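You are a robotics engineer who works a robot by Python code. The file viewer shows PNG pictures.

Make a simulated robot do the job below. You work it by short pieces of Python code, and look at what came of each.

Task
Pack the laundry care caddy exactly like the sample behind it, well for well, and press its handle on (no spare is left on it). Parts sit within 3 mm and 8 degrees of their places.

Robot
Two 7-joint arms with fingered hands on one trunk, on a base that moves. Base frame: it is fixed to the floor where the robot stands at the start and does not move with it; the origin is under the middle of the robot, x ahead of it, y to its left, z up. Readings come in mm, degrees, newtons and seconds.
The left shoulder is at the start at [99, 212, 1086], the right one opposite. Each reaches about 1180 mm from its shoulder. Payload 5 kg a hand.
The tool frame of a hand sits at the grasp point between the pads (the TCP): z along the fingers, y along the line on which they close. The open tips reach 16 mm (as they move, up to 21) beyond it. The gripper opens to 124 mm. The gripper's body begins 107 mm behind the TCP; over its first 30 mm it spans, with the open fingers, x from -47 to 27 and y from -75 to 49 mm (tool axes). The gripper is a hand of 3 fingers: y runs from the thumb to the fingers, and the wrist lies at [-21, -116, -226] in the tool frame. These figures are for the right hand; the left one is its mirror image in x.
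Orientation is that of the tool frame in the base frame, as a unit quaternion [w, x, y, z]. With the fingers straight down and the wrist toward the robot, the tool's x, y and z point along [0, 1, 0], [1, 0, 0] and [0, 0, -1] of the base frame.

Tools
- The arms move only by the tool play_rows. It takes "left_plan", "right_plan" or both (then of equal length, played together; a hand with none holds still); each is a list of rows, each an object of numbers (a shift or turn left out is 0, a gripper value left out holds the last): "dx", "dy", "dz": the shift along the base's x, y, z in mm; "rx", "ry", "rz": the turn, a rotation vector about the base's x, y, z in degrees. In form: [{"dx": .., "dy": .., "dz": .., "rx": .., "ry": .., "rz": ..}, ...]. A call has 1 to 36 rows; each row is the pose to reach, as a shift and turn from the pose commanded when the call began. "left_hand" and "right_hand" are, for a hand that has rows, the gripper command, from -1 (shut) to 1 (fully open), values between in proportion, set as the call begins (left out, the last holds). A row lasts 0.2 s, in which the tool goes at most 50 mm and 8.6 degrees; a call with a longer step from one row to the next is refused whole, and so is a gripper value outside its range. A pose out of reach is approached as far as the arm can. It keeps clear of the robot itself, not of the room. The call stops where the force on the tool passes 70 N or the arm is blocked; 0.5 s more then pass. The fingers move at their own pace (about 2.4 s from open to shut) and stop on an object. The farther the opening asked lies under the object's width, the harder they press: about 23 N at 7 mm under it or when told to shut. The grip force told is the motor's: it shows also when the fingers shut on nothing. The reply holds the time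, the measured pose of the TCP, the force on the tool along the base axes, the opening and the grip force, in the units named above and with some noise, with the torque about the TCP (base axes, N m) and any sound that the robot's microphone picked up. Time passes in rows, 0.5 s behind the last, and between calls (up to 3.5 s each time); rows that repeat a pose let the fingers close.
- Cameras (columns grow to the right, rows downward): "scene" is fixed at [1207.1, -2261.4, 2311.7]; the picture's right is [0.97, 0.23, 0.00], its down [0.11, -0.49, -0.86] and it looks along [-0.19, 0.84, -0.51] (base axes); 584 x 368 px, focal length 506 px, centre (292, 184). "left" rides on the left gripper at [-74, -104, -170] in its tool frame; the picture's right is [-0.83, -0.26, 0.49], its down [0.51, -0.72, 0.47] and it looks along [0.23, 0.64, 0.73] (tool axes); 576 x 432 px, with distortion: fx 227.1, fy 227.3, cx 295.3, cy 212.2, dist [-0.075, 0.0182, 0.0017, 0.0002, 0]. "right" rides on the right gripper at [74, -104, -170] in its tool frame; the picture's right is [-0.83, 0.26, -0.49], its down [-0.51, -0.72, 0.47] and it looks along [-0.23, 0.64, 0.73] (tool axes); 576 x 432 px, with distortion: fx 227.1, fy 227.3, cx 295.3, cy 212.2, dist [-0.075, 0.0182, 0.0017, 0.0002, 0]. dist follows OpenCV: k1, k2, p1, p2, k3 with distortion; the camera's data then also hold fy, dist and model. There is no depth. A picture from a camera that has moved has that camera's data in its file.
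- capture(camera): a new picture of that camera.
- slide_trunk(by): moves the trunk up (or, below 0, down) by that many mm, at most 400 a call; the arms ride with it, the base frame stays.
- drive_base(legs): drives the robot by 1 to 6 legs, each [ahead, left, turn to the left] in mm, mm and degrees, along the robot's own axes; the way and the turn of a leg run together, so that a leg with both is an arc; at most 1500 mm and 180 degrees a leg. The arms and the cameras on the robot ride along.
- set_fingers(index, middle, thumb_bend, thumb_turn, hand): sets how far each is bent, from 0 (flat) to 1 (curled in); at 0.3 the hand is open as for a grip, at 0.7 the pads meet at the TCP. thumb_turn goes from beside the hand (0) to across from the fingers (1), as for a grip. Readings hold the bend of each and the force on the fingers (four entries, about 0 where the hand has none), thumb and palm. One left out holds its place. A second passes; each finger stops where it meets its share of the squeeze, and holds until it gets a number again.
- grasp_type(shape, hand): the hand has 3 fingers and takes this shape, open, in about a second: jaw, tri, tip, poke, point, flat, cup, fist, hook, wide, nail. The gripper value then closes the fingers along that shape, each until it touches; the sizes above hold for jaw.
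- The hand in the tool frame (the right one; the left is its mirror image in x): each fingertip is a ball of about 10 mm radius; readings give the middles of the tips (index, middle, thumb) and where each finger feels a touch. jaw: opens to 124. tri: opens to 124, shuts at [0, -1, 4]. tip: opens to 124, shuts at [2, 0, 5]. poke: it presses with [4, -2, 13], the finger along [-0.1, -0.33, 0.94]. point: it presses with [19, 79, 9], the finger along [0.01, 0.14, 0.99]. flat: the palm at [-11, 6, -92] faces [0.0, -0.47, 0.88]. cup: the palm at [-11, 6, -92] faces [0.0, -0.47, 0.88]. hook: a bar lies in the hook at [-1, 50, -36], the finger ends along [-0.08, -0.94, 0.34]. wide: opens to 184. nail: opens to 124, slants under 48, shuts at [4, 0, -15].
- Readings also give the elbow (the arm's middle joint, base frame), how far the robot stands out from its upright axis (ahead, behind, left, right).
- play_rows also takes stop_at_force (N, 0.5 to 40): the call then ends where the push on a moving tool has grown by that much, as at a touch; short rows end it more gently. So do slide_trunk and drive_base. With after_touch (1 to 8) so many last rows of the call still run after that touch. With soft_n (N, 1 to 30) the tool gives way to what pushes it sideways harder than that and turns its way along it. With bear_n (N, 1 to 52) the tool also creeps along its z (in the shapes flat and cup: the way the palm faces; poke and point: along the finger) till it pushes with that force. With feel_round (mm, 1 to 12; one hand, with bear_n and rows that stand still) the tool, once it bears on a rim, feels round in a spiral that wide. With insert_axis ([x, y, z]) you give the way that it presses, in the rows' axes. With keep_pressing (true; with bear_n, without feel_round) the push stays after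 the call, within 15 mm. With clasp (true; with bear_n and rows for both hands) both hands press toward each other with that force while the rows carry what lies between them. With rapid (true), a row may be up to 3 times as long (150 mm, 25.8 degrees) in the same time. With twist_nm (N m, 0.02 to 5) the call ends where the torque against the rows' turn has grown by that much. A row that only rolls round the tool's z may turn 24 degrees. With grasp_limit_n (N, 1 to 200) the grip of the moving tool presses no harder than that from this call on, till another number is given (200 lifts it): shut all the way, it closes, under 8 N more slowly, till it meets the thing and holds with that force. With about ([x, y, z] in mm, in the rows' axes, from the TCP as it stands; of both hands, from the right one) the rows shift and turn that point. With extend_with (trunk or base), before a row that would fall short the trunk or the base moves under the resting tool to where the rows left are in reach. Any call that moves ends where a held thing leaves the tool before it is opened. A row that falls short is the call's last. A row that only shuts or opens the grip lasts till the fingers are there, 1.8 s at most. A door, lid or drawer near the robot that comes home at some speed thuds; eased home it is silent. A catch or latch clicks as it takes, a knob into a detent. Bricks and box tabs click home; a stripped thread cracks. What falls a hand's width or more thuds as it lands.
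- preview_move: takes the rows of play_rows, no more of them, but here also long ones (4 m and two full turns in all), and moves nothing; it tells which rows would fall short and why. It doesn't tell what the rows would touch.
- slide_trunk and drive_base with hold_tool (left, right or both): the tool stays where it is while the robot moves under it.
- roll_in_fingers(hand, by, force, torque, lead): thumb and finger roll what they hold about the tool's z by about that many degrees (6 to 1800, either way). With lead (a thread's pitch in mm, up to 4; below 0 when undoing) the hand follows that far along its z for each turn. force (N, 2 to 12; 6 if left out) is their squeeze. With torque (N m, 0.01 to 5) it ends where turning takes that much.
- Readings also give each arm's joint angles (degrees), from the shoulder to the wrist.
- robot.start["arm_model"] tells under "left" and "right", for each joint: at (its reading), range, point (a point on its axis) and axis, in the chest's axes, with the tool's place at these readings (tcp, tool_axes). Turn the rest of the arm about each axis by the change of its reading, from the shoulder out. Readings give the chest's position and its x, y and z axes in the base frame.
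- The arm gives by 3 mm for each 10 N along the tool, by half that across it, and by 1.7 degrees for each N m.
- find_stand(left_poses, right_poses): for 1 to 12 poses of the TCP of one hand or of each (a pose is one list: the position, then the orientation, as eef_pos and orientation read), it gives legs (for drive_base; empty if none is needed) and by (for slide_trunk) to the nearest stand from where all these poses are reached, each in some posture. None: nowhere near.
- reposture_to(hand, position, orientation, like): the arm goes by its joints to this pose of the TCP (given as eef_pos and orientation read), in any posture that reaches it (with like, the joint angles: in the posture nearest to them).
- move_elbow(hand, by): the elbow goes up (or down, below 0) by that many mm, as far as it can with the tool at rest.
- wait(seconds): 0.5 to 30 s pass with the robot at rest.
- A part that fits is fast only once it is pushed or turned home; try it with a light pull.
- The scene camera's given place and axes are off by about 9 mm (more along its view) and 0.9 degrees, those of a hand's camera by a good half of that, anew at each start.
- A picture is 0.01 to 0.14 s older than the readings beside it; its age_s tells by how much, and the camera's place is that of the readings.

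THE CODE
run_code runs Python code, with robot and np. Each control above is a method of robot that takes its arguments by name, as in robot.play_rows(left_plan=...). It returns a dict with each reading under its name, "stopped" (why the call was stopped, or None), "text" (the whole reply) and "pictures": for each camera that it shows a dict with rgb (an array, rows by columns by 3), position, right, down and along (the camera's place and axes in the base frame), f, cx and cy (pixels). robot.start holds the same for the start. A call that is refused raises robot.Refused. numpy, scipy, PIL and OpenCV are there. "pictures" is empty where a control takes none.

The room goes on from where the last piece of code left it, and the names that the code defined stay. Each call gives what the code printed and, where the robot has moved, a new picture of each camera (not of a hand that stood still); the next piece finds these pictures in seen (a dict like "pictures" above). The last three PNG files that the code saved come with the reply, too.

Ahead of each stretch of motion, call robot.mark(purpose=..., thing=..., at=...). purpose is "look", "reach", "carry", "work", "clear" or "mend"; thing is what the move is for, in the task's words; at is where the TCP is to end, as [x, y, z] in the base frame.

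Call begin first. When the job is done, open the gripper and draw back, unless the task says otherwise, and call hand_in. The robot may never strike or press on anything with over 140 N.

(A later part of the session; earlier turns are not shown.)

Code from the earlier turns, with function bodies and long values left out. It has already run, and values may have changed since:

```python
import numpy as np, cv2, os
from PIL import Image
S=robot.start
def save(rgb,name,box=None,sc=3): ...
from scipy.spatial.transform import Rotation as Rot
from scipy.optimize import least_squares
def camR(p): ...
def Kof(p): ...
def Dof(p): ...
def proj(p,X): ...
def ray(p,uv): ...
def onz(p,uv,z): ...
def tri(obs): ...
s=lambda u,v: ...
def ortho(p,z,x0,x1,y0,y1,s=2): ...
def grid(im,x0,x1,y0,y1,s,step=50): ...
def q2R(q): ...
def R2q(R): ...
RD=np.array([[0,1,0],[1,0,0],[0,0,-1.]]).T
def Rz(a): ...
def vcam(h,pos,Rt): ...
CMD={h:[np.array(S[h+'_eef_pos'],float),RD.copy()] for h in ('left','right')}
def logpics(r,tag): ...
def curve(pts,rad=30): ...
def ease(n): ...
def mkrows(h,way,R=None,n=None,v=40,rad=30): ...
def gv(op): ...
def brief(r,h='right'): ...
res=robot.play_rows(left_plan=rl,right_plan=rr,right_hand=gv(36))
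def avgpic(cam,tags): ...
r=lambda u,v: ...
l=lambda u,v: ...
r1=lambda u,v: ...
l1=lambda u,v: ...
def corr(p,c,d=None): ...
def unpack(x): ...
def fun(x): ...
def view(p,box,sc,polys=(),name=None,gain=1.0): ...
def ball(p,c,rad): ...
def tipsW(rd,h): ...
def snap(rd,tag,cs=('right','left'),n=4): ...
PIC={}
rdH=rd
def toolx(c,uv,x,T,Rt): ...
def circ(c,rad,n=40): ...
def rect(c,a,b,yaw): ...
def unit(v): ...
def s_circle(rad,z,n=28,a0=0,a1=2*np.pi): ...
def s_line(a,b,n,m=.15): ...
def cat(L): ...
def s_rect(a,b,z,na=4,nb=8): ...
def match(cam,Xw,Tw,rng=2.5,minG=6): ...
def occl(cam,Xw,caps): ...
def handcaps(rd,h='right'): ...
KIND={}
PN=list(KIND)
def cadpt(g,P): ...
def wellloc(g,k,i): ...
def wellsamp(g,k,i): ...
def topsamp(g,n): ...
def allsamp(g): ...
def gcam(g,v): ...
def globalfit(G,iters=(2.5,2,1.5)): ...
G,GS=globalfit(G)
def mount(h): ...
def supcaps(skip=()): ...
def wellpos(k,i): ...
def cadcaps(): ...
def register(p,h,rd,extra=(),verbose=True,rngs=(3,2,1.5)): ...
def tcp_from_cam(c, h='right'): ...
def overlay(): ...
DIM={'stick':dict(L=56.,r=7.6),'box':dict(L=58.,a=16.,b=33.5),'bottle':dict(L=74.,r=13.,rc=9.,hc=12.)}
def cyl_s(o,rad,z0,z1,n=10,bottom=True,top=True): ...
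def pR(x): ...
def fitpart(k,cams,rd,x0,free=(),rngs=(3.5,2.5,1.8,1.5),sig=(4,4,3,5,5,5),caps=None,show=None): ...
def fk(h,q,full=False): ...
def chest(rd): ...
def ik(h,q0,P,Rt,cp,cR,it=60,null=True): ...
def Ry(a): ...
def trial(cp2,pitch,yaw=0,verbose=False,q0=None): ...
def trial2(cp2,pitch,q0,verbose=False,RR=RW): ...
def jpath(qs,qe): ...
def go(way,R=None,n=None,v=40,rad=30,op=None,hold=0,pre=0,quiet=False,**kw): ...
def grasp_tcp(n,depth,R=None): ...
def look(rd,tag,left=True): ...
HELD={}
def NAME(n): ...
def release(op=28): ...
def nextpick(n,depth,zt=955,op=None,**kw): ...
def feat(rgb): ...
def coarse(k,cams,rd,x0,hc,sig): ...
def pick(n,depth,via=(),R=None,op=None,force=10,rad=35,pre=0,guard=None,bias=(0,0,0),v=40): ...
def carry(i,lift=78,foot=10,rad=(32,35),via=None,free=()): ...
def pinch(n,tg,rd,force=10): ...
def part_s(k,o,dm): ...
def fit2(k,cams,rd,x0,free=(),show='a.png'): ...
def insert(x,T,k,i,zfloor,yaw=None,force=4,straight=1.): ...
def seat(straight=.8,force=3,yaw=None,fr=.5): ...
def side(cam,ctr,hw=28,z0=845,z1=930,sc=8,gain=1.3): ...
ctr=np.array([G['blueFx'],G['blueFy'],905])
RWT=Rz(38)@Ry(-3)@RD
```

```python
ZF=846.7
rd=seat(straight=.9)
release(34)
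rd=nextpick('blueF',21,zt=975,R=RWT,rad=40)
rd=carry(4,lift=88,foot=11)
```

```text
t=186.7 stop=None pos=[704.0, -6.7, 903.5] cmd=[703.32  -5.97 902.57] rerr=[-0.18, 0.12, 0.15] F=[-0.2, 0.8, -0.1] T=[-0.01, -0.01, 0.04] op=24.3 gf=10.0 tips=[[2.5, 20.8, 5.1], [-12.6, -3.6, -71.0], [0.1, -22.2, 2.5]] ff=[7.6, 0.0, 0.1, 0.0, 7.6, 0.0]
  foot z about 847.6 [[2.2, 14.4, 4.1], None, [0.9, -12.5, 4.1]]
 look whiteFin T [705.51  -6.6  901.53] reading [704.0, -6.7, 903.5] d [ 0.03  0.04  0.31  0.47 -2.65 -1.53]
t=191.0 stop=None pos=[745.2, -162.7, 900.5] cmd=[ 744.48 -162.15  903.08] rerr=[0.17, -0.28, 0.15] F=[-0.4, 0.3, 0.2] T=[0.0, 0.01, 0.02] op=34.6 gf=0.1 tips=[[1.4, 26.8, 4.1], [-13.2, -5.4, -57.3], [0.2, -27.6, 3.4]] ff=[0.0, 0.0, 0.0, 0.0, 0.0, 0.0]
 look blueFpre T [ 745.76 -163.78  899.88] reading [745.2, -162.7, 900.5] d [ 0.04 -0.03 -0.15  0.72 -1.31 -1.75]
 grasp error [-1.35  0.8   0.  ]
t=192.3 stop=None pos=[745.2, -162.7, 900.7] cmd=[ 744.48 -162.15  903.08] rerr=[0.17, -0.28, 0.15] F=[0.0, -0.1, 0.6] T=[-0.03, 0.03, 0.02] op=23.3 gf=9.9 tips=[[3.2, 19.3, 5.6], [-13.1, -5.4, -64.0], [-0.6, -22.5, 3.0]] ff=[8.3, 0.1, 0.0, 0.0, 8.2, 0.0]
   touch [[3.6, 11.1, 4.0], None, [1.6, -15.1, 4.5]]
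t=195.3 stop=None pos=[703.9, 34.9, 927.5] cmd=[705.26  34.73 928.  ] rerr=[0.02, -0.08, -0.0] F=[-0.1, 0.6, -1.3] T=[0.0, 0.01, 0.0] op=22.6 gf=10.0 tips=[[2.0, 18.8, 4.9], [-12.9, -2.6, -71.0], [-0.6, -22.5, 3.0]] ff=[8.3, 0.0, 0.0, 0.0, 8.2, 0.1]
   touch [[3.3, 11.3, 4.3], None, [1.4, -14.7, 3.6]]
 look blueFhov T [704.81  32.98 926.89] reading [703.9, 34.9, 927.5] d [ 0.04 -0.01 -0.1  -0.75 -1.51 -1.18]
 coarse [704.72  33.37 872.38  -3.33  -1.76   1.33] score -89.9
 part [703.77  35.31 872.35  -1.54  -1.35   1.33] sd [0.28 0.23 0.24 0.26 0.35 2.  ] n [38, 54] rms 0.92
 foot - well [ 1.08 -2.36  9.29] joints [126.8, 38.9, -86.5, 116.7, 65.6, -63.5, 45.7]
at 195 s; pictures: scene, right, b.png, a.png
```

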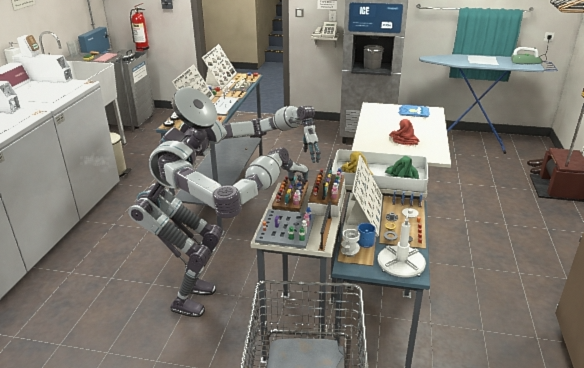

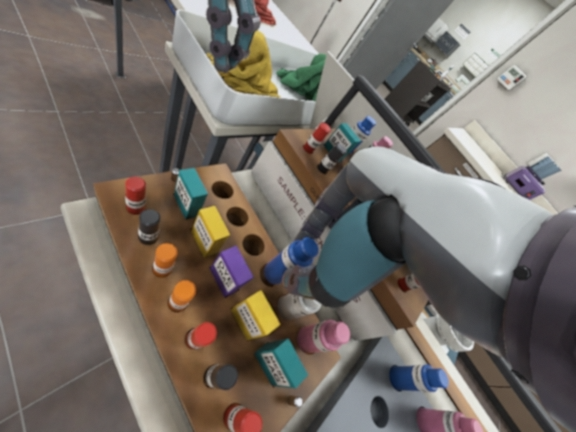

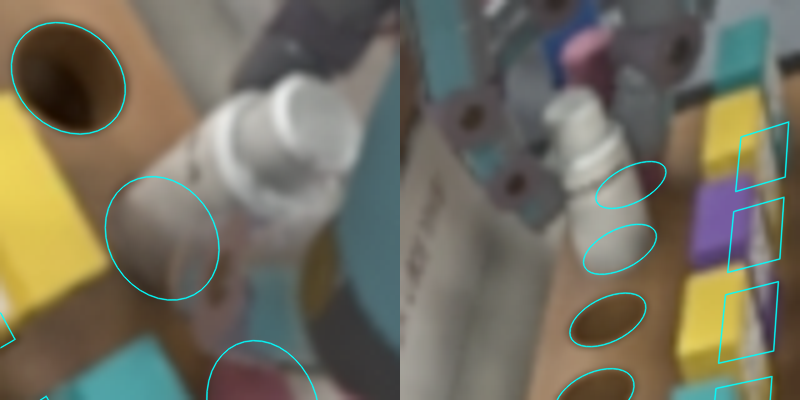

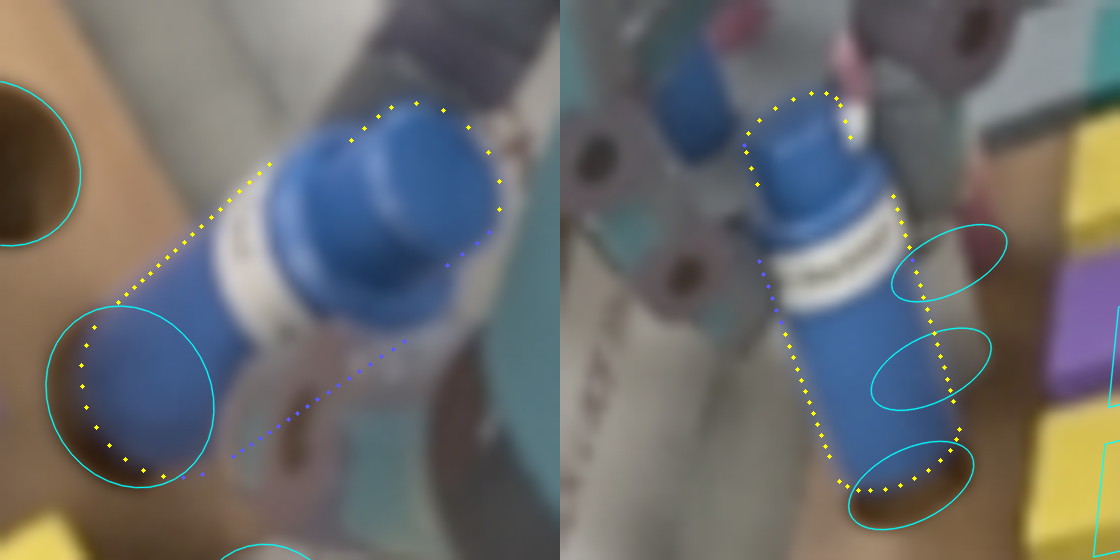

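```python
HELD['x'][:5]=[703.9,35.1,872.35,-1.8,-1.4]
def fit2(k,cams,rd,x0,free=(),show='a.png'):
    xc=coarse(k,cams,rd,np.array(x0,float),handcaps(rd)+cadcaps(),None)
    xf=fitpart(k,cams,rd,xc,free=free,rngs=(2.2,1.8,1.5,1.3),sig=(1.5,1.5,1.5,2,2,2),show=show)
    xf[:6]=.88*xf[:6]+.12*xc; return xf
rd=seat(straight=.9)
release(34)
rd=nextpick('greenF',21,zt=975,R=RWT,rad=40)
rd=carry(3,lift=88,foot=11,free=('r',))
```

```text
t=197.3 stop=None pos=[706.8, 34.9, 902.5] cmd=[705.04  34.87 902.24] rerr=[0.03, 0.16, 0.06] F=[-0.6, 0.2, -0.4] T=[-0.01, 0.02, -0.02] op=22.6 gf=10.3 tips=[[2.0, 18.8, 4.9], [-12.9, -2.6, -71.0], [-0.6, -22.5, 3.0]] ff=[8.1, 0.0, 0.0, 0.0, 8.5, 0.0]
  foot z about 847.0 [[3.2, 13.0, 4.6], None, [1.7, -14.6, 3.9]]
 look blueFin T [706.86  33.36 901.69] reading [706.8, 34.9, 902.5] d [ 0.01 -0.03 -0.02  0.59 -1.69 -0.96]
t=203.3 stop=None pos=[748.5, -343.0, 903.2] cmd=[ 748.55 -341.65  903.08] rerr=[0.22, 0.07, 0.26] F=[0.7, 0.3, -0.1] T=[-0.02, 0.03, 0.01] op=34.8 gf=0.0 tips=[[1.6, 27.1, 5.5], [-11.3, -3.8, -57.7], [0.0, -28.4, 3.2]] ff=[0.0, 0.1, 0.0, 0.1, 0.0, 0.0]
 look greenFpre T [ 749.26 -342.71  903.12] reading [748.5, -343.0, 903.2] d [ 0.    0.01  0.08 -0.34 -0.6  -0.51]
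 grasp error [-0.71  0.77  0.  ]
t=204.8 stop=None pos=[748.2, -343.0, 903.4] cmd=[ 748.55 -341.65  903.08] rerr=[0.22, 0.07, 0.26] F=[-0.5, 0.2, 0.0] T=[0.0, -0.02, -0.02] op=21.5 gf=10.5 tips=[[2.1, 19.0, 5.0], [-11.8, -4.9, -65.9], [-0.2, -22.9, 2.8]] ff=[9.2, 0.1, 0.0, 0.1, 9.4, 0.1]
   touch [[3.2, 12.2, 5.0], None, [2.1, -15.3, 3.3]]
t=209.4 stop=None pos=[703.5, 77.1, 931.4] cmd=[703.7   75.63 931.03] rerr=[0.22, 0.07, 0.26] F=[0.1, -0.2, 0.1] T=[0.0, -0.01, 0.01] op=20.4 gf=9.9 tips=[[2.1, 19.0, 5.0], [-12.0, -3.3, -71.2], [0.4, -23.1, 4.3]] ff=[8.5, 0.1, 0.1, 0.1, 8.7, 0.0]
   touch [[2.3, 11.9, 5.0], None, [1.4, -15.4, 3.8]]
 look greenFhov T [704.18  75.13 930.64] reading [703.5, 77.1, 931.4] d [ 0.02  0.01 -0.01 -0.01 -1.62 -0.77]
 coarse [704.05  76.   873.29  -1.92  -1.62   1.33] score -93.0
 part [703.88  76.73 873.25  -1.16  -1.54   1.33  13.93] sd [0.28 0.28 0.22 0.28 0.3  2.   0.18] n [37, 56] rms 0.82
 foot - well [ 1.84 -1.32 10.19] joints [127.9, 33.9, -87.5, 114.6, 64.8, -64.0, 48.8]
at 209 s; pictures: scene, right, b.png, a.png
```

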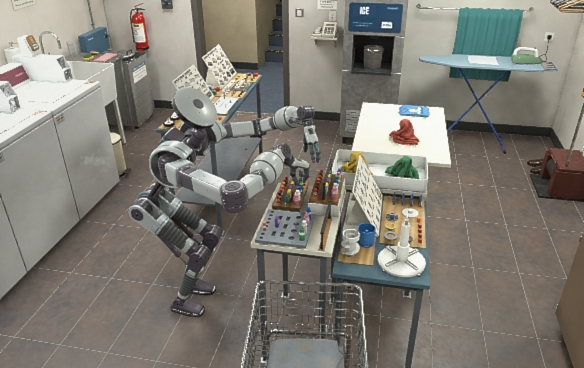

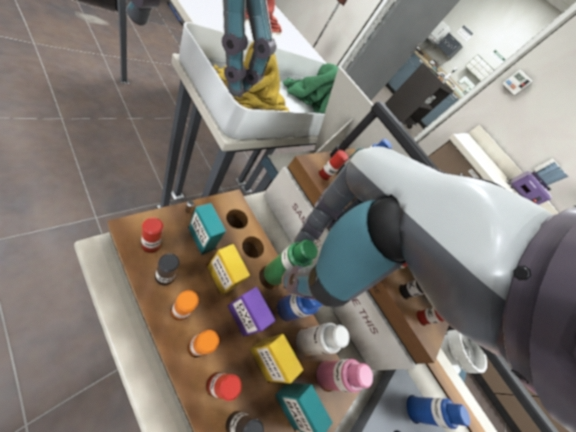

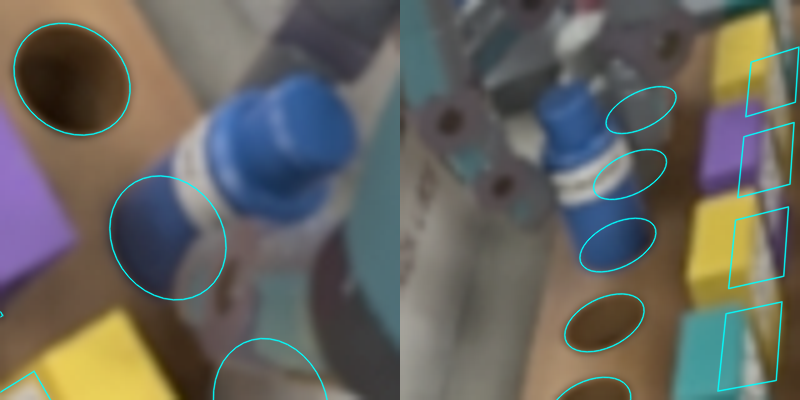

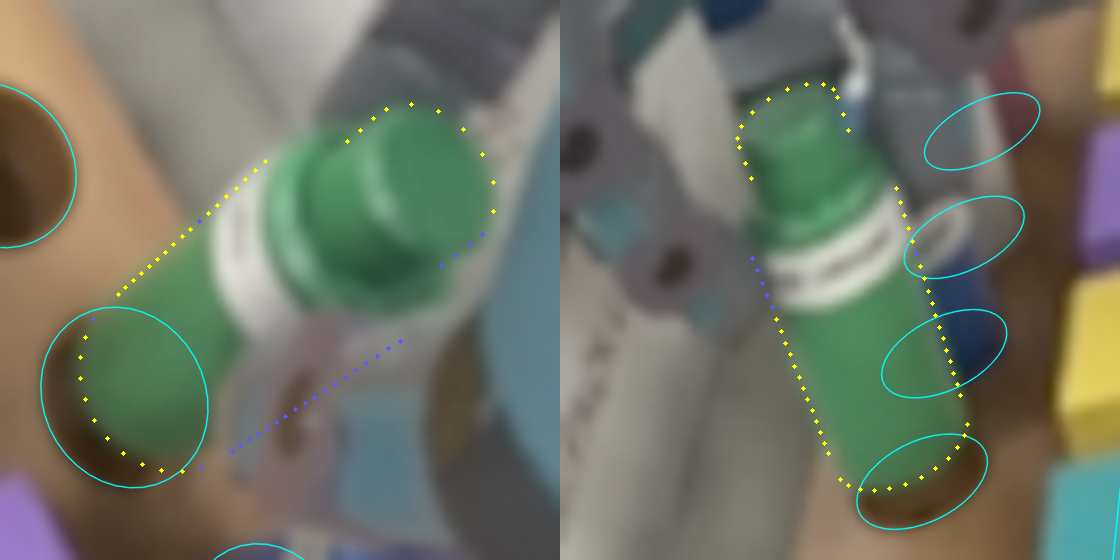

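```python
HELD['T']=HELD['T']+[0,1.6,0]
rd=seat(straight=.9)
release(34)
p0=CMD['right'][0]; tg=grasp_tcp('pinkB',21,RWT)
rd=pick('pinkB',21,via=[np.r_[p0[:2],975],(722,-130,978),np.r_[tg[:2],975]],R=RWT,rad=[40,70,40])
rd=carry(2,lift=88,foot=11,via=[(722,-125,991)])
```

```text
t=211.4 stop=None pos=[703.4, 75.2, 903.0] cmd=[703.29  76.48 904.44] rerr=[0.06, 0.12, 0.2] F=[0.5, 0.3, -1.1] T=[0.04, 0.0, 0.03] op=20.4 gf=9.9 tips=[[2.1, 19.0, 5.0], [-12.0, -3.3, -71.2], [0.4, -23.1, 4.3]] ff=[8.5, 0.1, 0.1, 0.0, 8.6, 0.1]
  foot z about 845.3 [[1.8, 12.2, 5.7], None, [-0.2, -14.2, 4.2]]
 look greenFin T [703.92  74.26 903.77] reading [703.4, 75.2, 903.0] d [ 0.03  0.   -0.01  0.77 -1.77 -0.27]
t=217.0 stop=None pos=[798.9, -220.8, 901.6] cmd=[ 797.72 -221.06  903.08] rerr=[0.17, -0.03, 0.15] F=[0.6, -0.8, -0.1] T=[0.02, -0.02, -0.02] op=34.4 gf=0.1 tips=[[1.0, 27.0, 5.0], [-12.6, -4.0, -56.8], [-0.2, -27.8, 3.9]] ff=[0.0, 0.0, 0.1, 0.1, 0.0, 0.0]
 look pinkBpre T [ 798.63 -221.06  901.07] reading [798.9, -220.8, 901.6] d [-0.02 -0.   -0.07 -1.48 -0.99 -1.04]
 grasp error [-1.32 -0.51  0.  ]
t=218.3 stop=None pos=[798.9, -220.8, 901.5] cmd=[ 797.72 -221.06  903.08] rerr=[0.33, 0.03, 0.16] F=[-0.2, 0.3, -0.4] T=[0.04, 0.01, 0.0] op=25.3 gf=9.7 tips=[[2.9, 19.8, 5.8], [-11.5, -4.6, -63.4], [0.7, -22.0, 3.1]] ff=[7.9, 0.1, 0.1, 0.1, 7.8, 0.1]
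   touch [[3.2, 13.0, 4.7], None, [0.8, -13.9, 4.0]]
t=222.5 stop=None pos=[703.0, 118.4, 927.7] cmd=[703.38 117.79 929.16] rerr=[0.33, 0.03, 0.16] F=[0.1, -0.2, -0.7] T=[-0.02, -0.01, -0.02] op=22.3 gf=9.9 tips=[[1.1, 20.3, 4.9], [-12.2, -2.8, -70.7], [2.2, -20.8, 3.3]] ff=[8.2, 0.0, 0.1, 0.0, 8.3, 0.1]
   touch [[2.5, 13.7, 4.7], None, [1.7, -13.4, 3.6]]
 look pinkBhov T [704.24 117.27 926.27] reading [703.0, 118.4, 927.7] d [-0.01  0.02 -0.04  0.35 -1.17 -1.44]
 coarse [701.1  120.16 873.34  -0.45   1.57   1.33] score -83.0
 part [701.14 119.46 873.99  -1.9    1.65   1.33] sd [0.17 0.21 0.22 0.27 0.27 2.  ] n [42, 55] rms 0.68
 foot - well [ 0.01  0.7  10.85] joints [129.1, 29.1, -88.5, 112.4, 64.0, -64.5, 52.0]
at 223 s; pictures: scene, right, b.png, a.png
```

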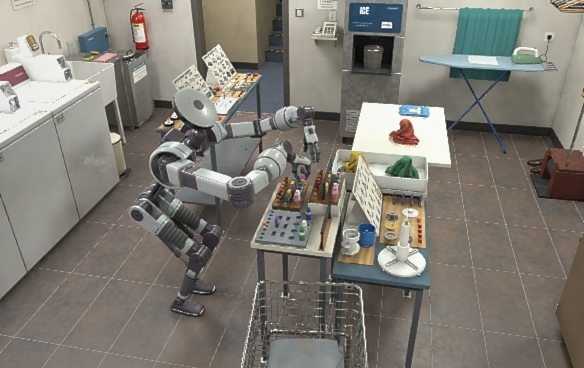

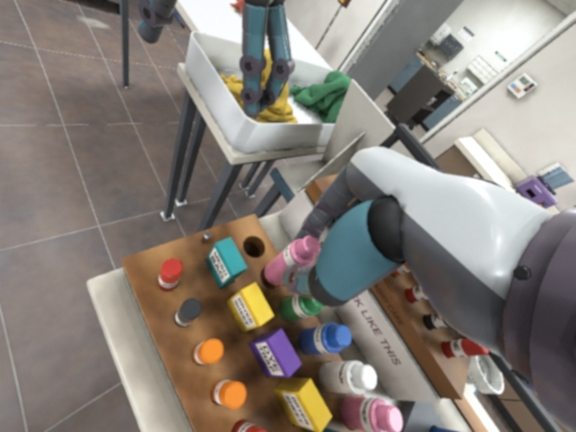

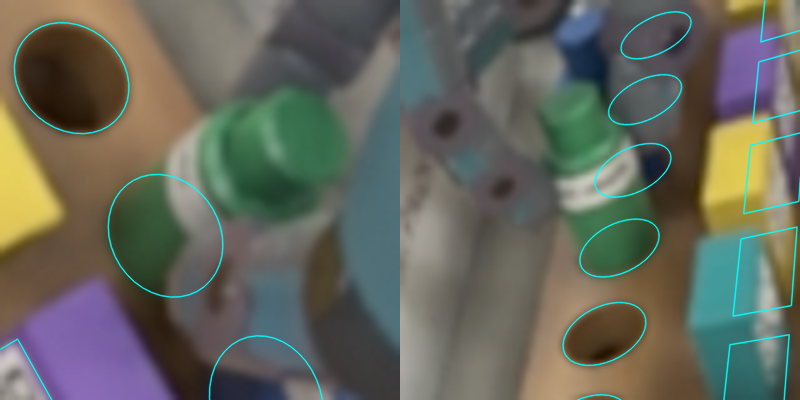

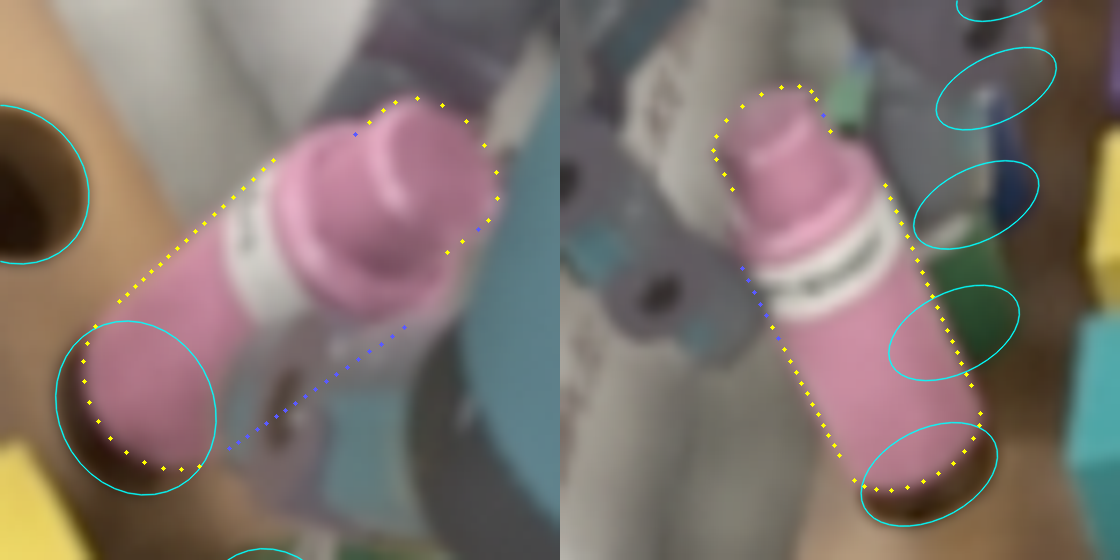

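```python
HELD['T']=HELD['T']+[0,1.4,0]
rd=seat(straight=.9)
release(34)
p0=CMD['right'][0]; tg=grasp_tcp('blueB',21,RWT)
rd=pick('blueB',21,via=[np.r_[p0[:2],975],(722,-140,978),np.r_[tg[:2],975]],R=RWT,rad=[40,55,38],bias=(-.5,0,0))
rd=carry(1,lift=88,foot=11,via=[(722,-135,991)])
```

```text
t=224.6 stop=None pos=[702.4, 116.6, 900.6] cmd=[702.08 116.02 901.97] rerr=[-0.04, 0.28, 0.17] F=[-0.8, 0.2, -0.9] T=[0.01, 0.0, -0.01] op=22.7 gf=10.1 tips=[[1.1, 20.3, 4.9], [-12.2, -2.8, -70.7], [0.8, -22.0, 2.9]] ff=[8.0, 0.0, 0.0, 0.0, 8.3, 0.0]
  foot z about 845.3 [[1.7, 13.2, 4.1], None, [1.5, -12.2, 4.4]]
 look pinkBin T [704.63 115.55 898.48] reading [702.4, 116.6, 900.6] d [-0.01  0.01 -0.05  1.1  -1.03 -2.21]
t=230.1 stop=None pos=[794.8, -161.9, 902.1] cmd=[ 795.57 -161.3   903.08] rerr=[0.18, -0.02, -0.2] F=[-0.3, 0.7, 0.6] T=[-0.03, 0.03, 0.0] op=33.4 gf=0.1 tips=[[0.7, 27.8, 4.9], [-12.8, -4.3, -57.2], [0.5, -28.6, 2.9]] ff=[0.0, 0.1, 0.0, 0.0, 0.1, 0.0]
 look blueBpre T [ 795.36 -162.64  901.44] reading [794.8, -161.9, 902.1] d [-0.02  0.05 -0.08 -1.18 -0.74  1.97]
 grasp error [0.13 0.64 0.  ]
t=231.5 stop=None pos=[795.0, -162.0, 902.1] cmd=[ 795.57 -161.3   903.08] rerr=[0.18, -0.02, -0.2] F=[0.2, 0.0, -0.2] T=[0.0, -0.01, -0.02] op=24.4 gf=10.2 tips=[[2.7, 18.6, 4.7], [-13.4, -3.5, -63.4], [-0.1, -22.8, 3.0]] ff=[8.8, 0.0, 0.0, 0.1, 8.8, 0.0]
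   touch [[2.6, 11.6, 4.7], None, [-0.1, -13.6, 2.9]]
t=235.6 stop=None pos=[700.5, 160.7, 929.0] cmd=[700.5  157.52 929.58] rerr=[0.02, 0.18, 0.15] F=[0.1, 0.3, 0.0] T=[-0.01, -0.04, -0.01] op=23.3 gf=9.8 tips=[[2.7, 18.6, 4.7], [-12.6, -2.0, -71.0], [0.9, -22.4, 2.9]] ff=[7.6, 0.0, 0.0, 0.1, 7.7, 0.1]
   touch [[3.3, 11.7, 4.1], None, [1.2, -14.0, 3.3]]
 look blueBhov T [701.03 157.49 929.62] reading [700.5, 160.7, 929.0] d [-0.02 -0.   -0.03 -0.   -0.87  0.19]
 coarse [701.79 158.2  872.64  -2.19  -1.96   1.33] score -81.9
 part [700.26 159.67 872.99  -0.78  -1.04   1.33] sd [0.19 0.22 0.28 0.26 0.26 2.  ] n [39, 54] rms 0.80
 foot - well [ 0.25 -0.23  9.89] joints [130.2, 24.1, -89.2, 109.8, 63.6, -65.3, 54.4]
at 236 s; pictures: scene, right, b.png, a.png
```

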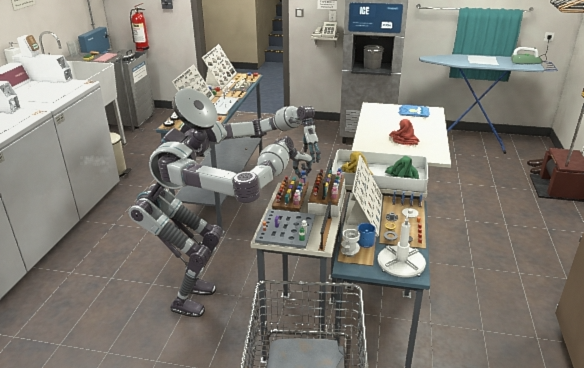

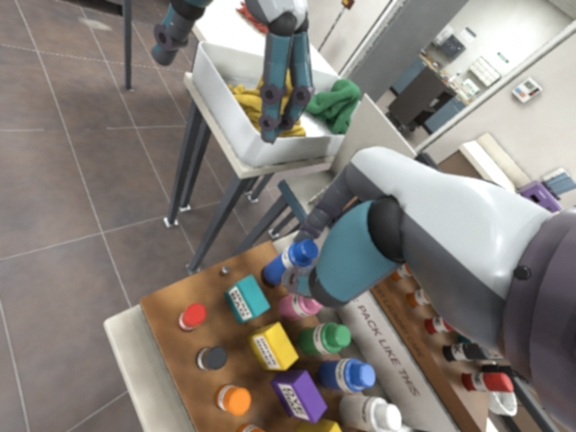

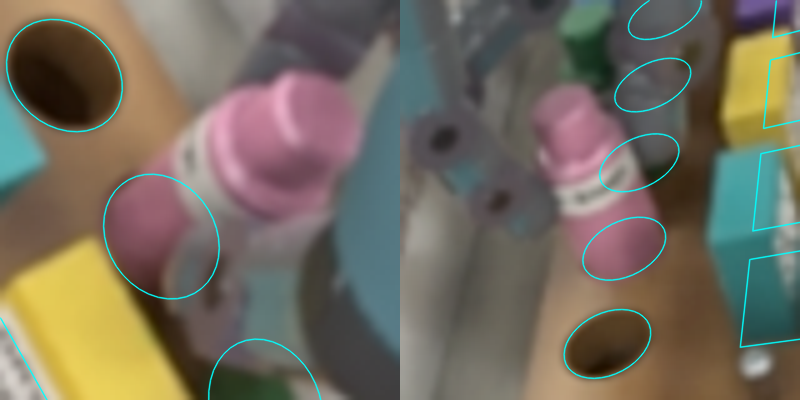

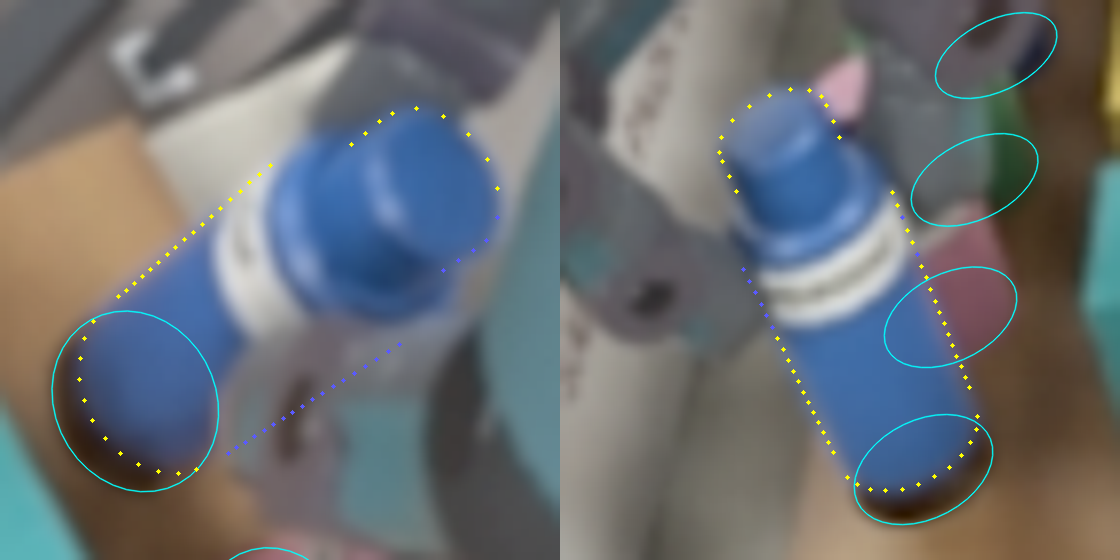

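```python
HELD['T']=HELD['T']+[0,1.4,0]
rd=seat(straight=.9)
def crop(cam,X_,hw=20,px=300,gain=1.4,po=()):
    u=np.round(proj(cam,X_)[0]).astype(int); box=(u[0]-hw,u[1]-hw,u[0]+hw,u[1]+hw)
    return view(cam,box,px/(2*hw),po,gain=gain)
def best_views(X_,n=5,keys=('c','cl')):
    out=[]
    for tag,e in PIC.items():
        for kk in keys:
            cam=e.get(kk)
            if cam is None: continue
            u=proj(cam,X_)[0]; dz=(X_-cam['position'])@cam['along']
            if dz>50 and 15<u[0]<560 and 15<u[1]<417 and not occl(cam,np.array([X_]),[(a,b,r_+8) for a,b,r_ in handcaps(e['rd'])]+[(np.array(e['rd']['right_eef_pos'])+q2R(e['rd']['right_orientation'])@[-10,-70,-150],np.array(e['rd']['right_eef_pos'])+q2R(e['rd']['right_orientation'])@[-21,-116,-226],50)])[0]:
                out.append((round(dz),tag,kk))
    return sorted(out)[:n]
pinL0=cadpt(G,(0,132.5,14)); pinR0=cadpt(G,(0,-132.5,14)); print(pinL0,pinR0)
for nm,X_ in (('pinL',pinL0),('pinR',pinR0),('hL',np.array([885,-125,860.])),('hR',np.array([890,-385,860.])),('hM',np.array([888,-255,940.]))):
    print(nm,best_views(X_,9))
```

```text
t=237.6 stop=None pos=[700.8, 159.0, 903.6] cmd=[701.39 158.13 903.29] rerr=[0.18, -0.08, 0.08] F=[-0.2, -0.3, 0.0] T=[-0.03, -0.03, 0.02] op=23.3 gf=9.8 tips=[[2.7, 18.6, 4.7], [-12.6, -2.0, -71.0], [0.9, -22.4, 2.9]] ff=[7.6, 0.0, 0.0, 0.1, 7.8, 0.0]
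  foot z about 847.0 [[2.3, 11.9, 4.4], None, [1.4, -13.7, 2.7]]
 look blueBin T [702.04 158.2  901.92] reading [700.8, 159.0, 903.6] d [-0.    0.02 -0.1  -0.01 -0.58 -1.46]
[649.64 188.86 877.06] [655.65 -76.08 877.06]
pinL [(167, 'tealBin', 'c'), (188, 'yellowBin', 'c'), (189, 'tealBhov', 'c'), (191, 'yellowBstuck', 'c'), (194, 'purpleBin', 'c'), (198, 'yellowBhov', 'c'), (206, 'yellowFin', 'c'), (208, 'blueBin', 'c'), (213, 'pinkBin', 'c')]
pinR [(159, 'purpleBpre', 'c'), (160, 'blueBpre', 'c'), (164, 'tealFpre', 'c'), (172, 'pinkBpre', 'c'), (175, 'blueFin', 'c'), (178, 'yellowBpre', 'c'), (183, 'whiteFin', 'c'), (193, 'blueFpre', 'c'), (194, 'pinkFin', 'c')]
hL [(318, 'tealBg', 'c'), (318, 'tealBpre', 'c'), (327, 'pinkBpre', 'c'), (335, 'purpleBpre', 'c'), (341, 'tealFpre', 'c'), (355, 'yellowBpre', 'c'), (363, 'pinkFpre', 'c'), (376, 'whiteFpre', 'c'), (378, 'black2pre', 'c')]
hR [(439, 'black2pre', 'c'), (670, 'black1hov', 'cl'), (670, 'black2hov', 'cl'), (670, 'orange1hov', 'cl'), (670, 'orange2hov', 'cl'), (670, 'orange2in', 'cl'), (670, 'red1hov', 'cl'), (670, 'red1in', 'cl'), (670, 'red2hov', 'cl')]
hM [(298, 'tealBg', 'c'), (299, 'tealBpre', 'c'), (318, 'purpleBpre', 'c'), (323, 'tealFpre', 'c'), (353, 'black2pre', 'c'), (361, 'black1pre', 'c'), (376, 'orange2pre', 'c'), (384, 'orange1pre', 'c'), (560, 'black1hov', 'cl')]
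at 238 s; pictures: scene, right, b.png
```

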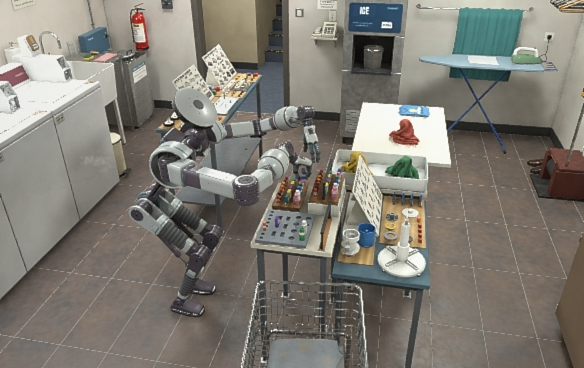

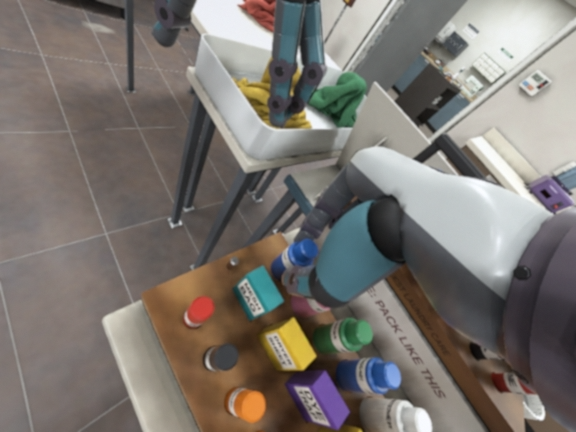

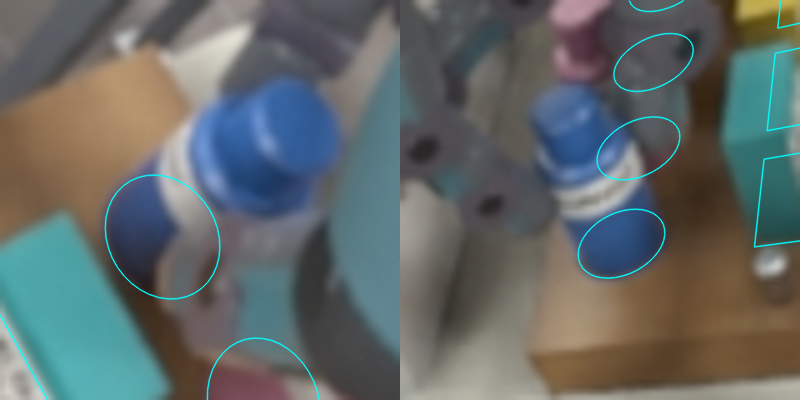

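```python
def pinpoly(p,r_=4,h=14): return [(circ(p,r_),(255,0,0)),(circ(p-[0,0,h],r_),(0,255,255))]
rowsI=[]
for X_,vs in ((pinL0,[('tealBin','c'),('yellowFin','c'),('blueBin','c'),('pinkBin','c'),('red2hov','cl')]),(pinR0,[('purpleBpre','c'),('yellowBpre','c'),('blueFin','c'),('whiteFin','c'),('rel1','cl')])):
    rowsI.append(np.hstack([crop(PIC[t][k],X_-[0,0,6],16,288,po=pinpoly(X_)) for t,k in vs]))
Image.fromarray(np.vstack(rowsI)).save('a.png')
for t,k,nm in (('tealBpre','c','b.png'),):
    Image.fromarray(np.hstack([crop(PIC[t][k],np.array([885,-180,890.]),75,750),crop(PIC['pinkBpre']['c'],np.array([885,-140,890.]),75,750)])).save(nm)
cR1=gcam(G,'R1'); cR0=gcam(G,'R0'); cR2=gcam(G,'R2')
Image.fromarray(np.hstack([crop(cR0,np.array([888,-255,890.]),75,750),crop(cR1,np.array([888,-255,890.]),75,750)])).save('c.png')
for cam,X_ in ((PIC['tealBpre']['c'],[885,-180,890.]),(PIC['pinkBpre']['c'],[885,-140,890.]),(cR0,[888,-255,890.]),(cR1,[888,-255,890.])): print(np.round(proj(cam,X_)[0]).astype(int)-75)
```

```text
[164  28]
[236 107]
[102  71]
[182  90]
at 238 s; pictures: a.png, b.png, c.png
```

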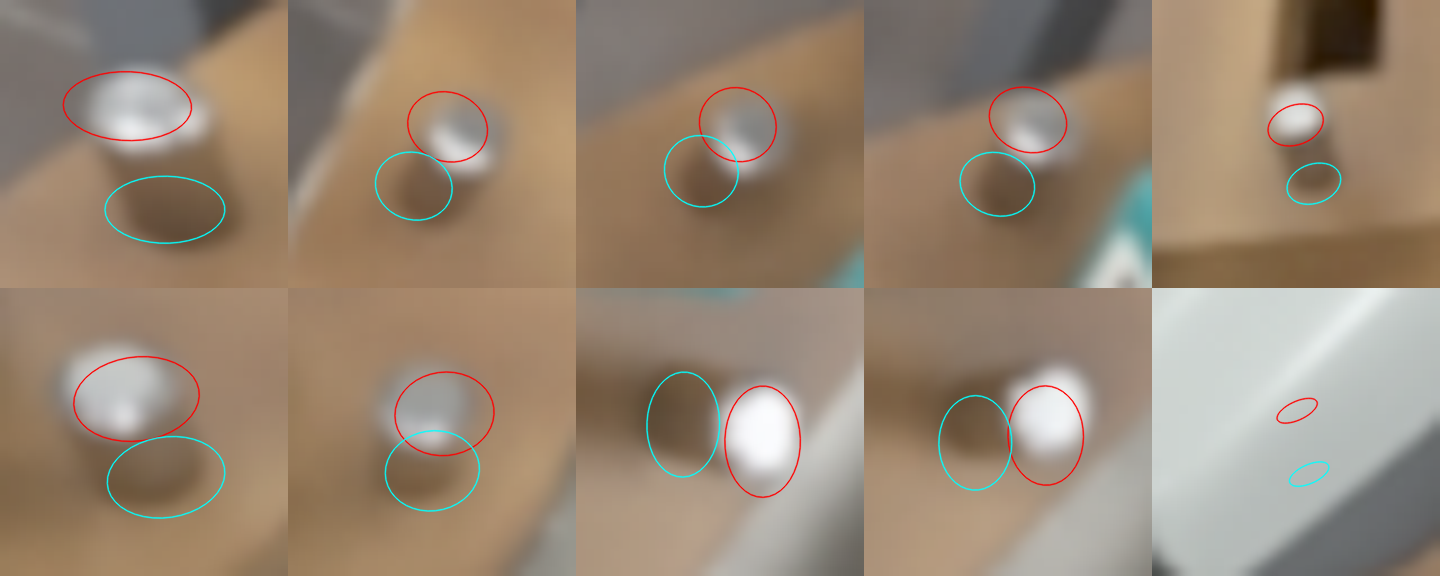

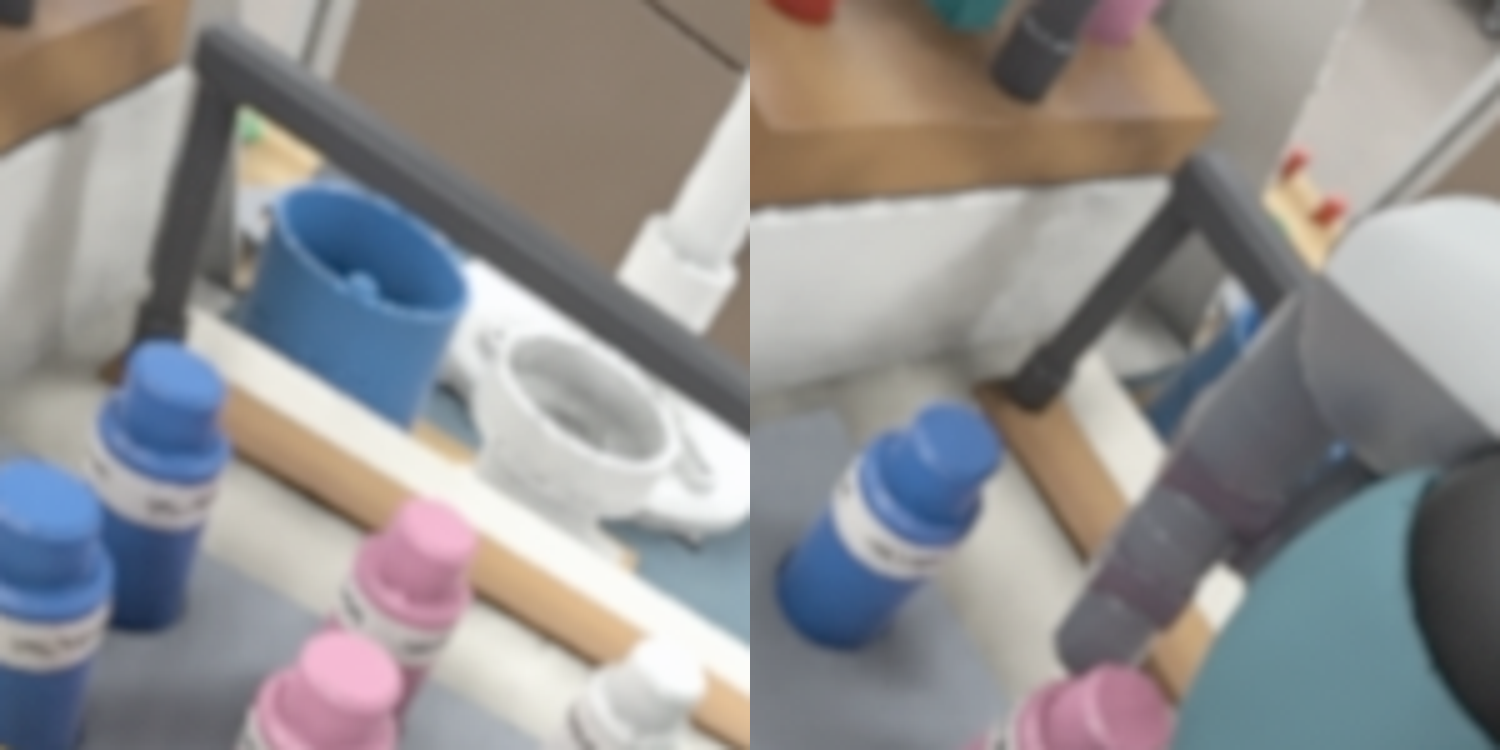

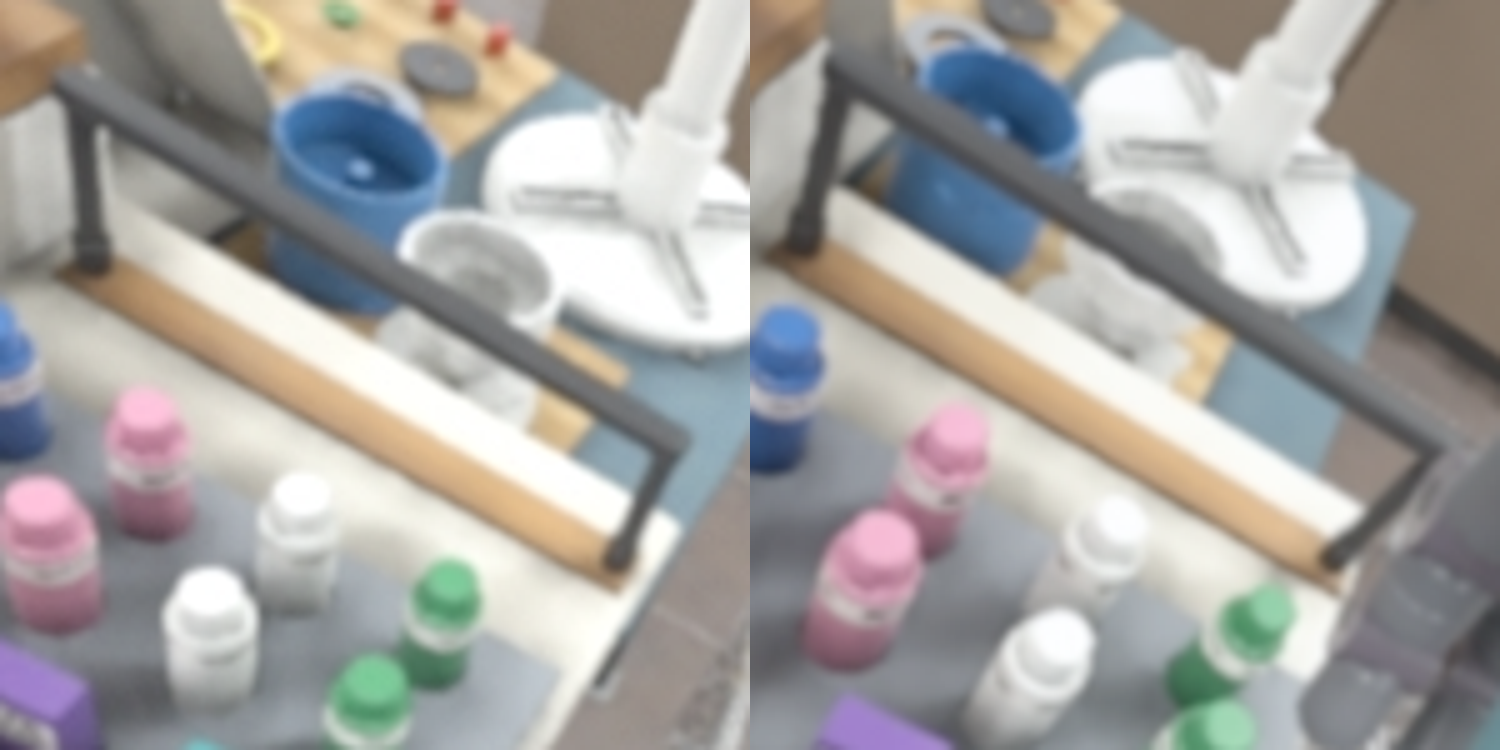

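```python
def cuv(cam,X_,u,v,hw=16,sc=9):
    c0=np.round(proj(cam,X_)[0]).astype(int)-hw; return np.array([c0[0]+u/sc-.5,c0[1]+v/sc-.5])
oL=[(PIC[t][k],cuv(PIC[t][k],pinL0-[0,0,6],u,v)) for t,k,u,v in (('tealBin','c',149,112),('yellowFin','c',178,142),('blueBin','c',176,138),('pinkBin','c',178,130),('red2hov','cl',145,113))]
oR=[(PIC[t][k],cuv(PIC[t][k],pinR0-[0,0,6],u,v)) for t,k,u,v in (('purpleBpre','c',114,98),('yellowBpre','c',136,117),('blueFin','c',188,140),('whiteFin','c',186,124))]
PL,eL=tri(oL); PR,eR=tri(oR); print(PL,eL,PR,eR,np.linalg.norm(PL-PR),[(Rz(-G['cyaw'])@(p_-cadpt(G,(0,0,0)))) for p_ in (PL,PR)])
print('top L',tri([(cR0,(102+75/5,71+80/5)),(cR1,(182+(838-750)/5,90+66/5)),(PIC['tealBpre']['c'],(164+218/5,28+48/5)),(PIC['pinkBpre']['c'],(236+(1198-750)/5,107+170/5))]))
print('foot L',tri([(cR0,(102+93/5,71+264/5)),(cR1,(182+(804-750)/5,90+245/5)),(PIC['pinkBpre']['c'],(236+(1030-750)/5,107+393/5))]))
print('top R',tri([(cR0,(102+670/5,71+440/5)),(cR1,(182+(1440-750)/5,90+448/5))]))
print('foot R',tri([(cR0,(102+618/5,71+558/5)),(cR1,(182+(1334-750)/5,90+560/5))]))
HD=dict(S=131.,rs=7.5,hs=15.,rp=6.,H=98.,th=12.,wb=7.)
def handle_s(o,d):
    L=[]
    for s_ in (1,-1):
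        off=np.array([0,s_*d['S'],0]); oo=o-off
        for X_,T_ in cyl_s(oo,d['rs'],1,d['hs'],4,bottom=False,top=False)+cyl_s(oo,d['rs'],0,1,1,top=False)[2:]+cyl_s(oo,d['rp'],d['hs']+6,d['H']-d['th']-8,10,bottom=False,top=False):
            L.append((X_+off,T_))
    ob=np.array([o[0],o[2]-(d['H']-d['th']/2)]); nrm=unit([-ob[1],ob[0]]); cr=3.5
    for s_ in (1,-1):
        n_=nrm*s_; e=np.sign(n_)*[d['wb']-cr,d['th']/2-cr]+cr*n_
        L.append(s_line([e[0],-d['S'],d['H']-d['th']/2+e[1]],[e[0],d['S'],d['H']-d['th']/2+e[1]],30,.05))
    return cat(L)
def hR(x): return Rot.from_rotvec([x[3],x[4],0],degrees=True).as_matrix()@Rz(x[5])
def fithandle(views,x0,free=(),rngs=(4,3,2,1.5),sig=(5,5,5,1,2,2),show=None,d0=None,extra=()):
    d0=HD if d0 is None else d0; x=np.r_[x0,[d0[f] for f in free]]; xp=x.copy()
    def samp(x,o):
        d=dict(d0); d.update(zip(free,x[6:])); X_,T_=handle_s(o,d); R=hR(x); return X_@R.T+x[:3],T_@R.T
    for rng in rngs:
        M=[]
        for c,caps in views:
            o=hR(x).T@(c['position']-x[:3]); Xw,Tw=samp(x,o); m,n,w=match(c,Xw,Tw,rng); M.append((o,m,n,w*~occl(c,Xw,caps)))
        def f(x):
            out=[((proj(c,samp(x,o)[0])-m)*n).sum(1)*w/.4 for (c,_),(o,m,n,w) in zip(views,M)]
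            return np.concatenate(out+[(x-xp)/np.r_[sig,[3]*len(free)]])
        so=least_squares(f,x,loss='cauchy'); x=so.x
    sd=np.sqrt(np.diag(np.linalg.inv(so.jac.T@so.jac)))
    print(' handle',x,'sd',sd,'n',[int((m[3]>0).sum()) for m in M],'rms %.2f'%np.sqrt(np.mean(so.fun**2)))
    if show:
        ims=[]
        for (c,_),(o,m,n,w) in list(zip(views,M))[:2]:
            Xw,_=samp(x,o); uv=proj(c,Xw); uv2=np.clip(uv,0,[575,431]); ce=(uv2.min(0)+uv2.max(0))/2; hw=int(np.ptp(uv2,axis=0).max()/2+14)
            b0=(int(ce[0]-hw),int(ce[1]-hw)); box=(*b0,b0[0]+2*hw,b0[1]+2*hw); sc=780/(2*hw)
            im=cv2.resize(view(c,box,sc,list(extra),gain=1.4),(780,780))
            for u,ww in zip((uv+.5-box[:2])*sc-.5,w): cv2.circle(im,(int(round(u[0])),int(round(u[1]))),1,(255,255,0) if ww>0 else (90,90,255),-1)
            ims.append(im)
        Image.fromarray(np.hstack(ims)).save(show)
    return x
def allsup(): 
    return [(np.array([G[n+'x'],G[n+'y'],850]),np.array([G[n+'x'],G[n+'y'],914]),15) for n in PN if KIND[n]=='bottle']
def fullhand(rd):
    T=np.array(rd['right_eef_pos']); Rt=q2R(rd['right_orientation'])
    return handcaps(rd)+[(T+Rt@[-10,-70,-150],T+Rt@[-21,-116,-226],45)]
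vs=[(cR0,fullhand(S)+allsup()),(cR1,fullhand(res)+allsup()),(cR2,fullhand(rdH)+allsup())]+[(PIC[t]['c'],fullhand(PIC[t]['rd'])+allsup()) for t in ('tealBpre','pinkBpre','purpleBpre','black2pre')]
XH=fithandle(vs,np.array([897.,-250,848,0,0,1.3]),free=('S','rs','rp','H','th','wb'),rngs=(6,4,3,2,1.5),show='a.png')
```

```text
[649.62 186.86 877.57] [array([0.3, 0.1]), array([ 0.2, -1. ]), array([-0.4,  0.2]), array([-0.5,  0.3]), array([-0.1, -0.1])] [655.54 -74.51 878.61] [array([-0.1, -0.5]), array([ 0.5, -0.5]), array([-0.2, -0.1]), array([-0.6,  0.8])] 261.43392826859707 [array([ -0.07, 130.5 ,  14.5 ]), array([  -0.07, -130.93,   15.55])]
top L (array([ 897.69, -112.75,  936.73]), [array([-0.6,  0.5]), array([-0.1, -1.3]), array([0.3, 0.6]), array([0.3, 0.8])])
foot L (array([ 892.89, -118.44,  850.3 ]), [array([-0.1, -0.1]), array([ 0., -0.]), array([-0.1,  0.2])])
top R (array([ 903.34, -376.66,  935.58]), [array([-0.1,  0.3]), array([ 0.1, -0.3])])
foot R (array([ 901.62, -378.3 ,  848.72]), [array([-0.1,  0.3]), array([ 0.1, -0.3])])
 handle [ 899.2  -246.13  846.07    0.04    0.16    1.38  130.87    7.18    5.16   97.94   13.59    6.92] sd [0.38 0.08 0.39 0.08 0.28 0.1  0.09 0.1  0.06 0.44 0.35 0.3 ] n [138, 135, 89, 72, 41, 77, 96] rms 0.56
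at 238 s; pictures: a.png
```

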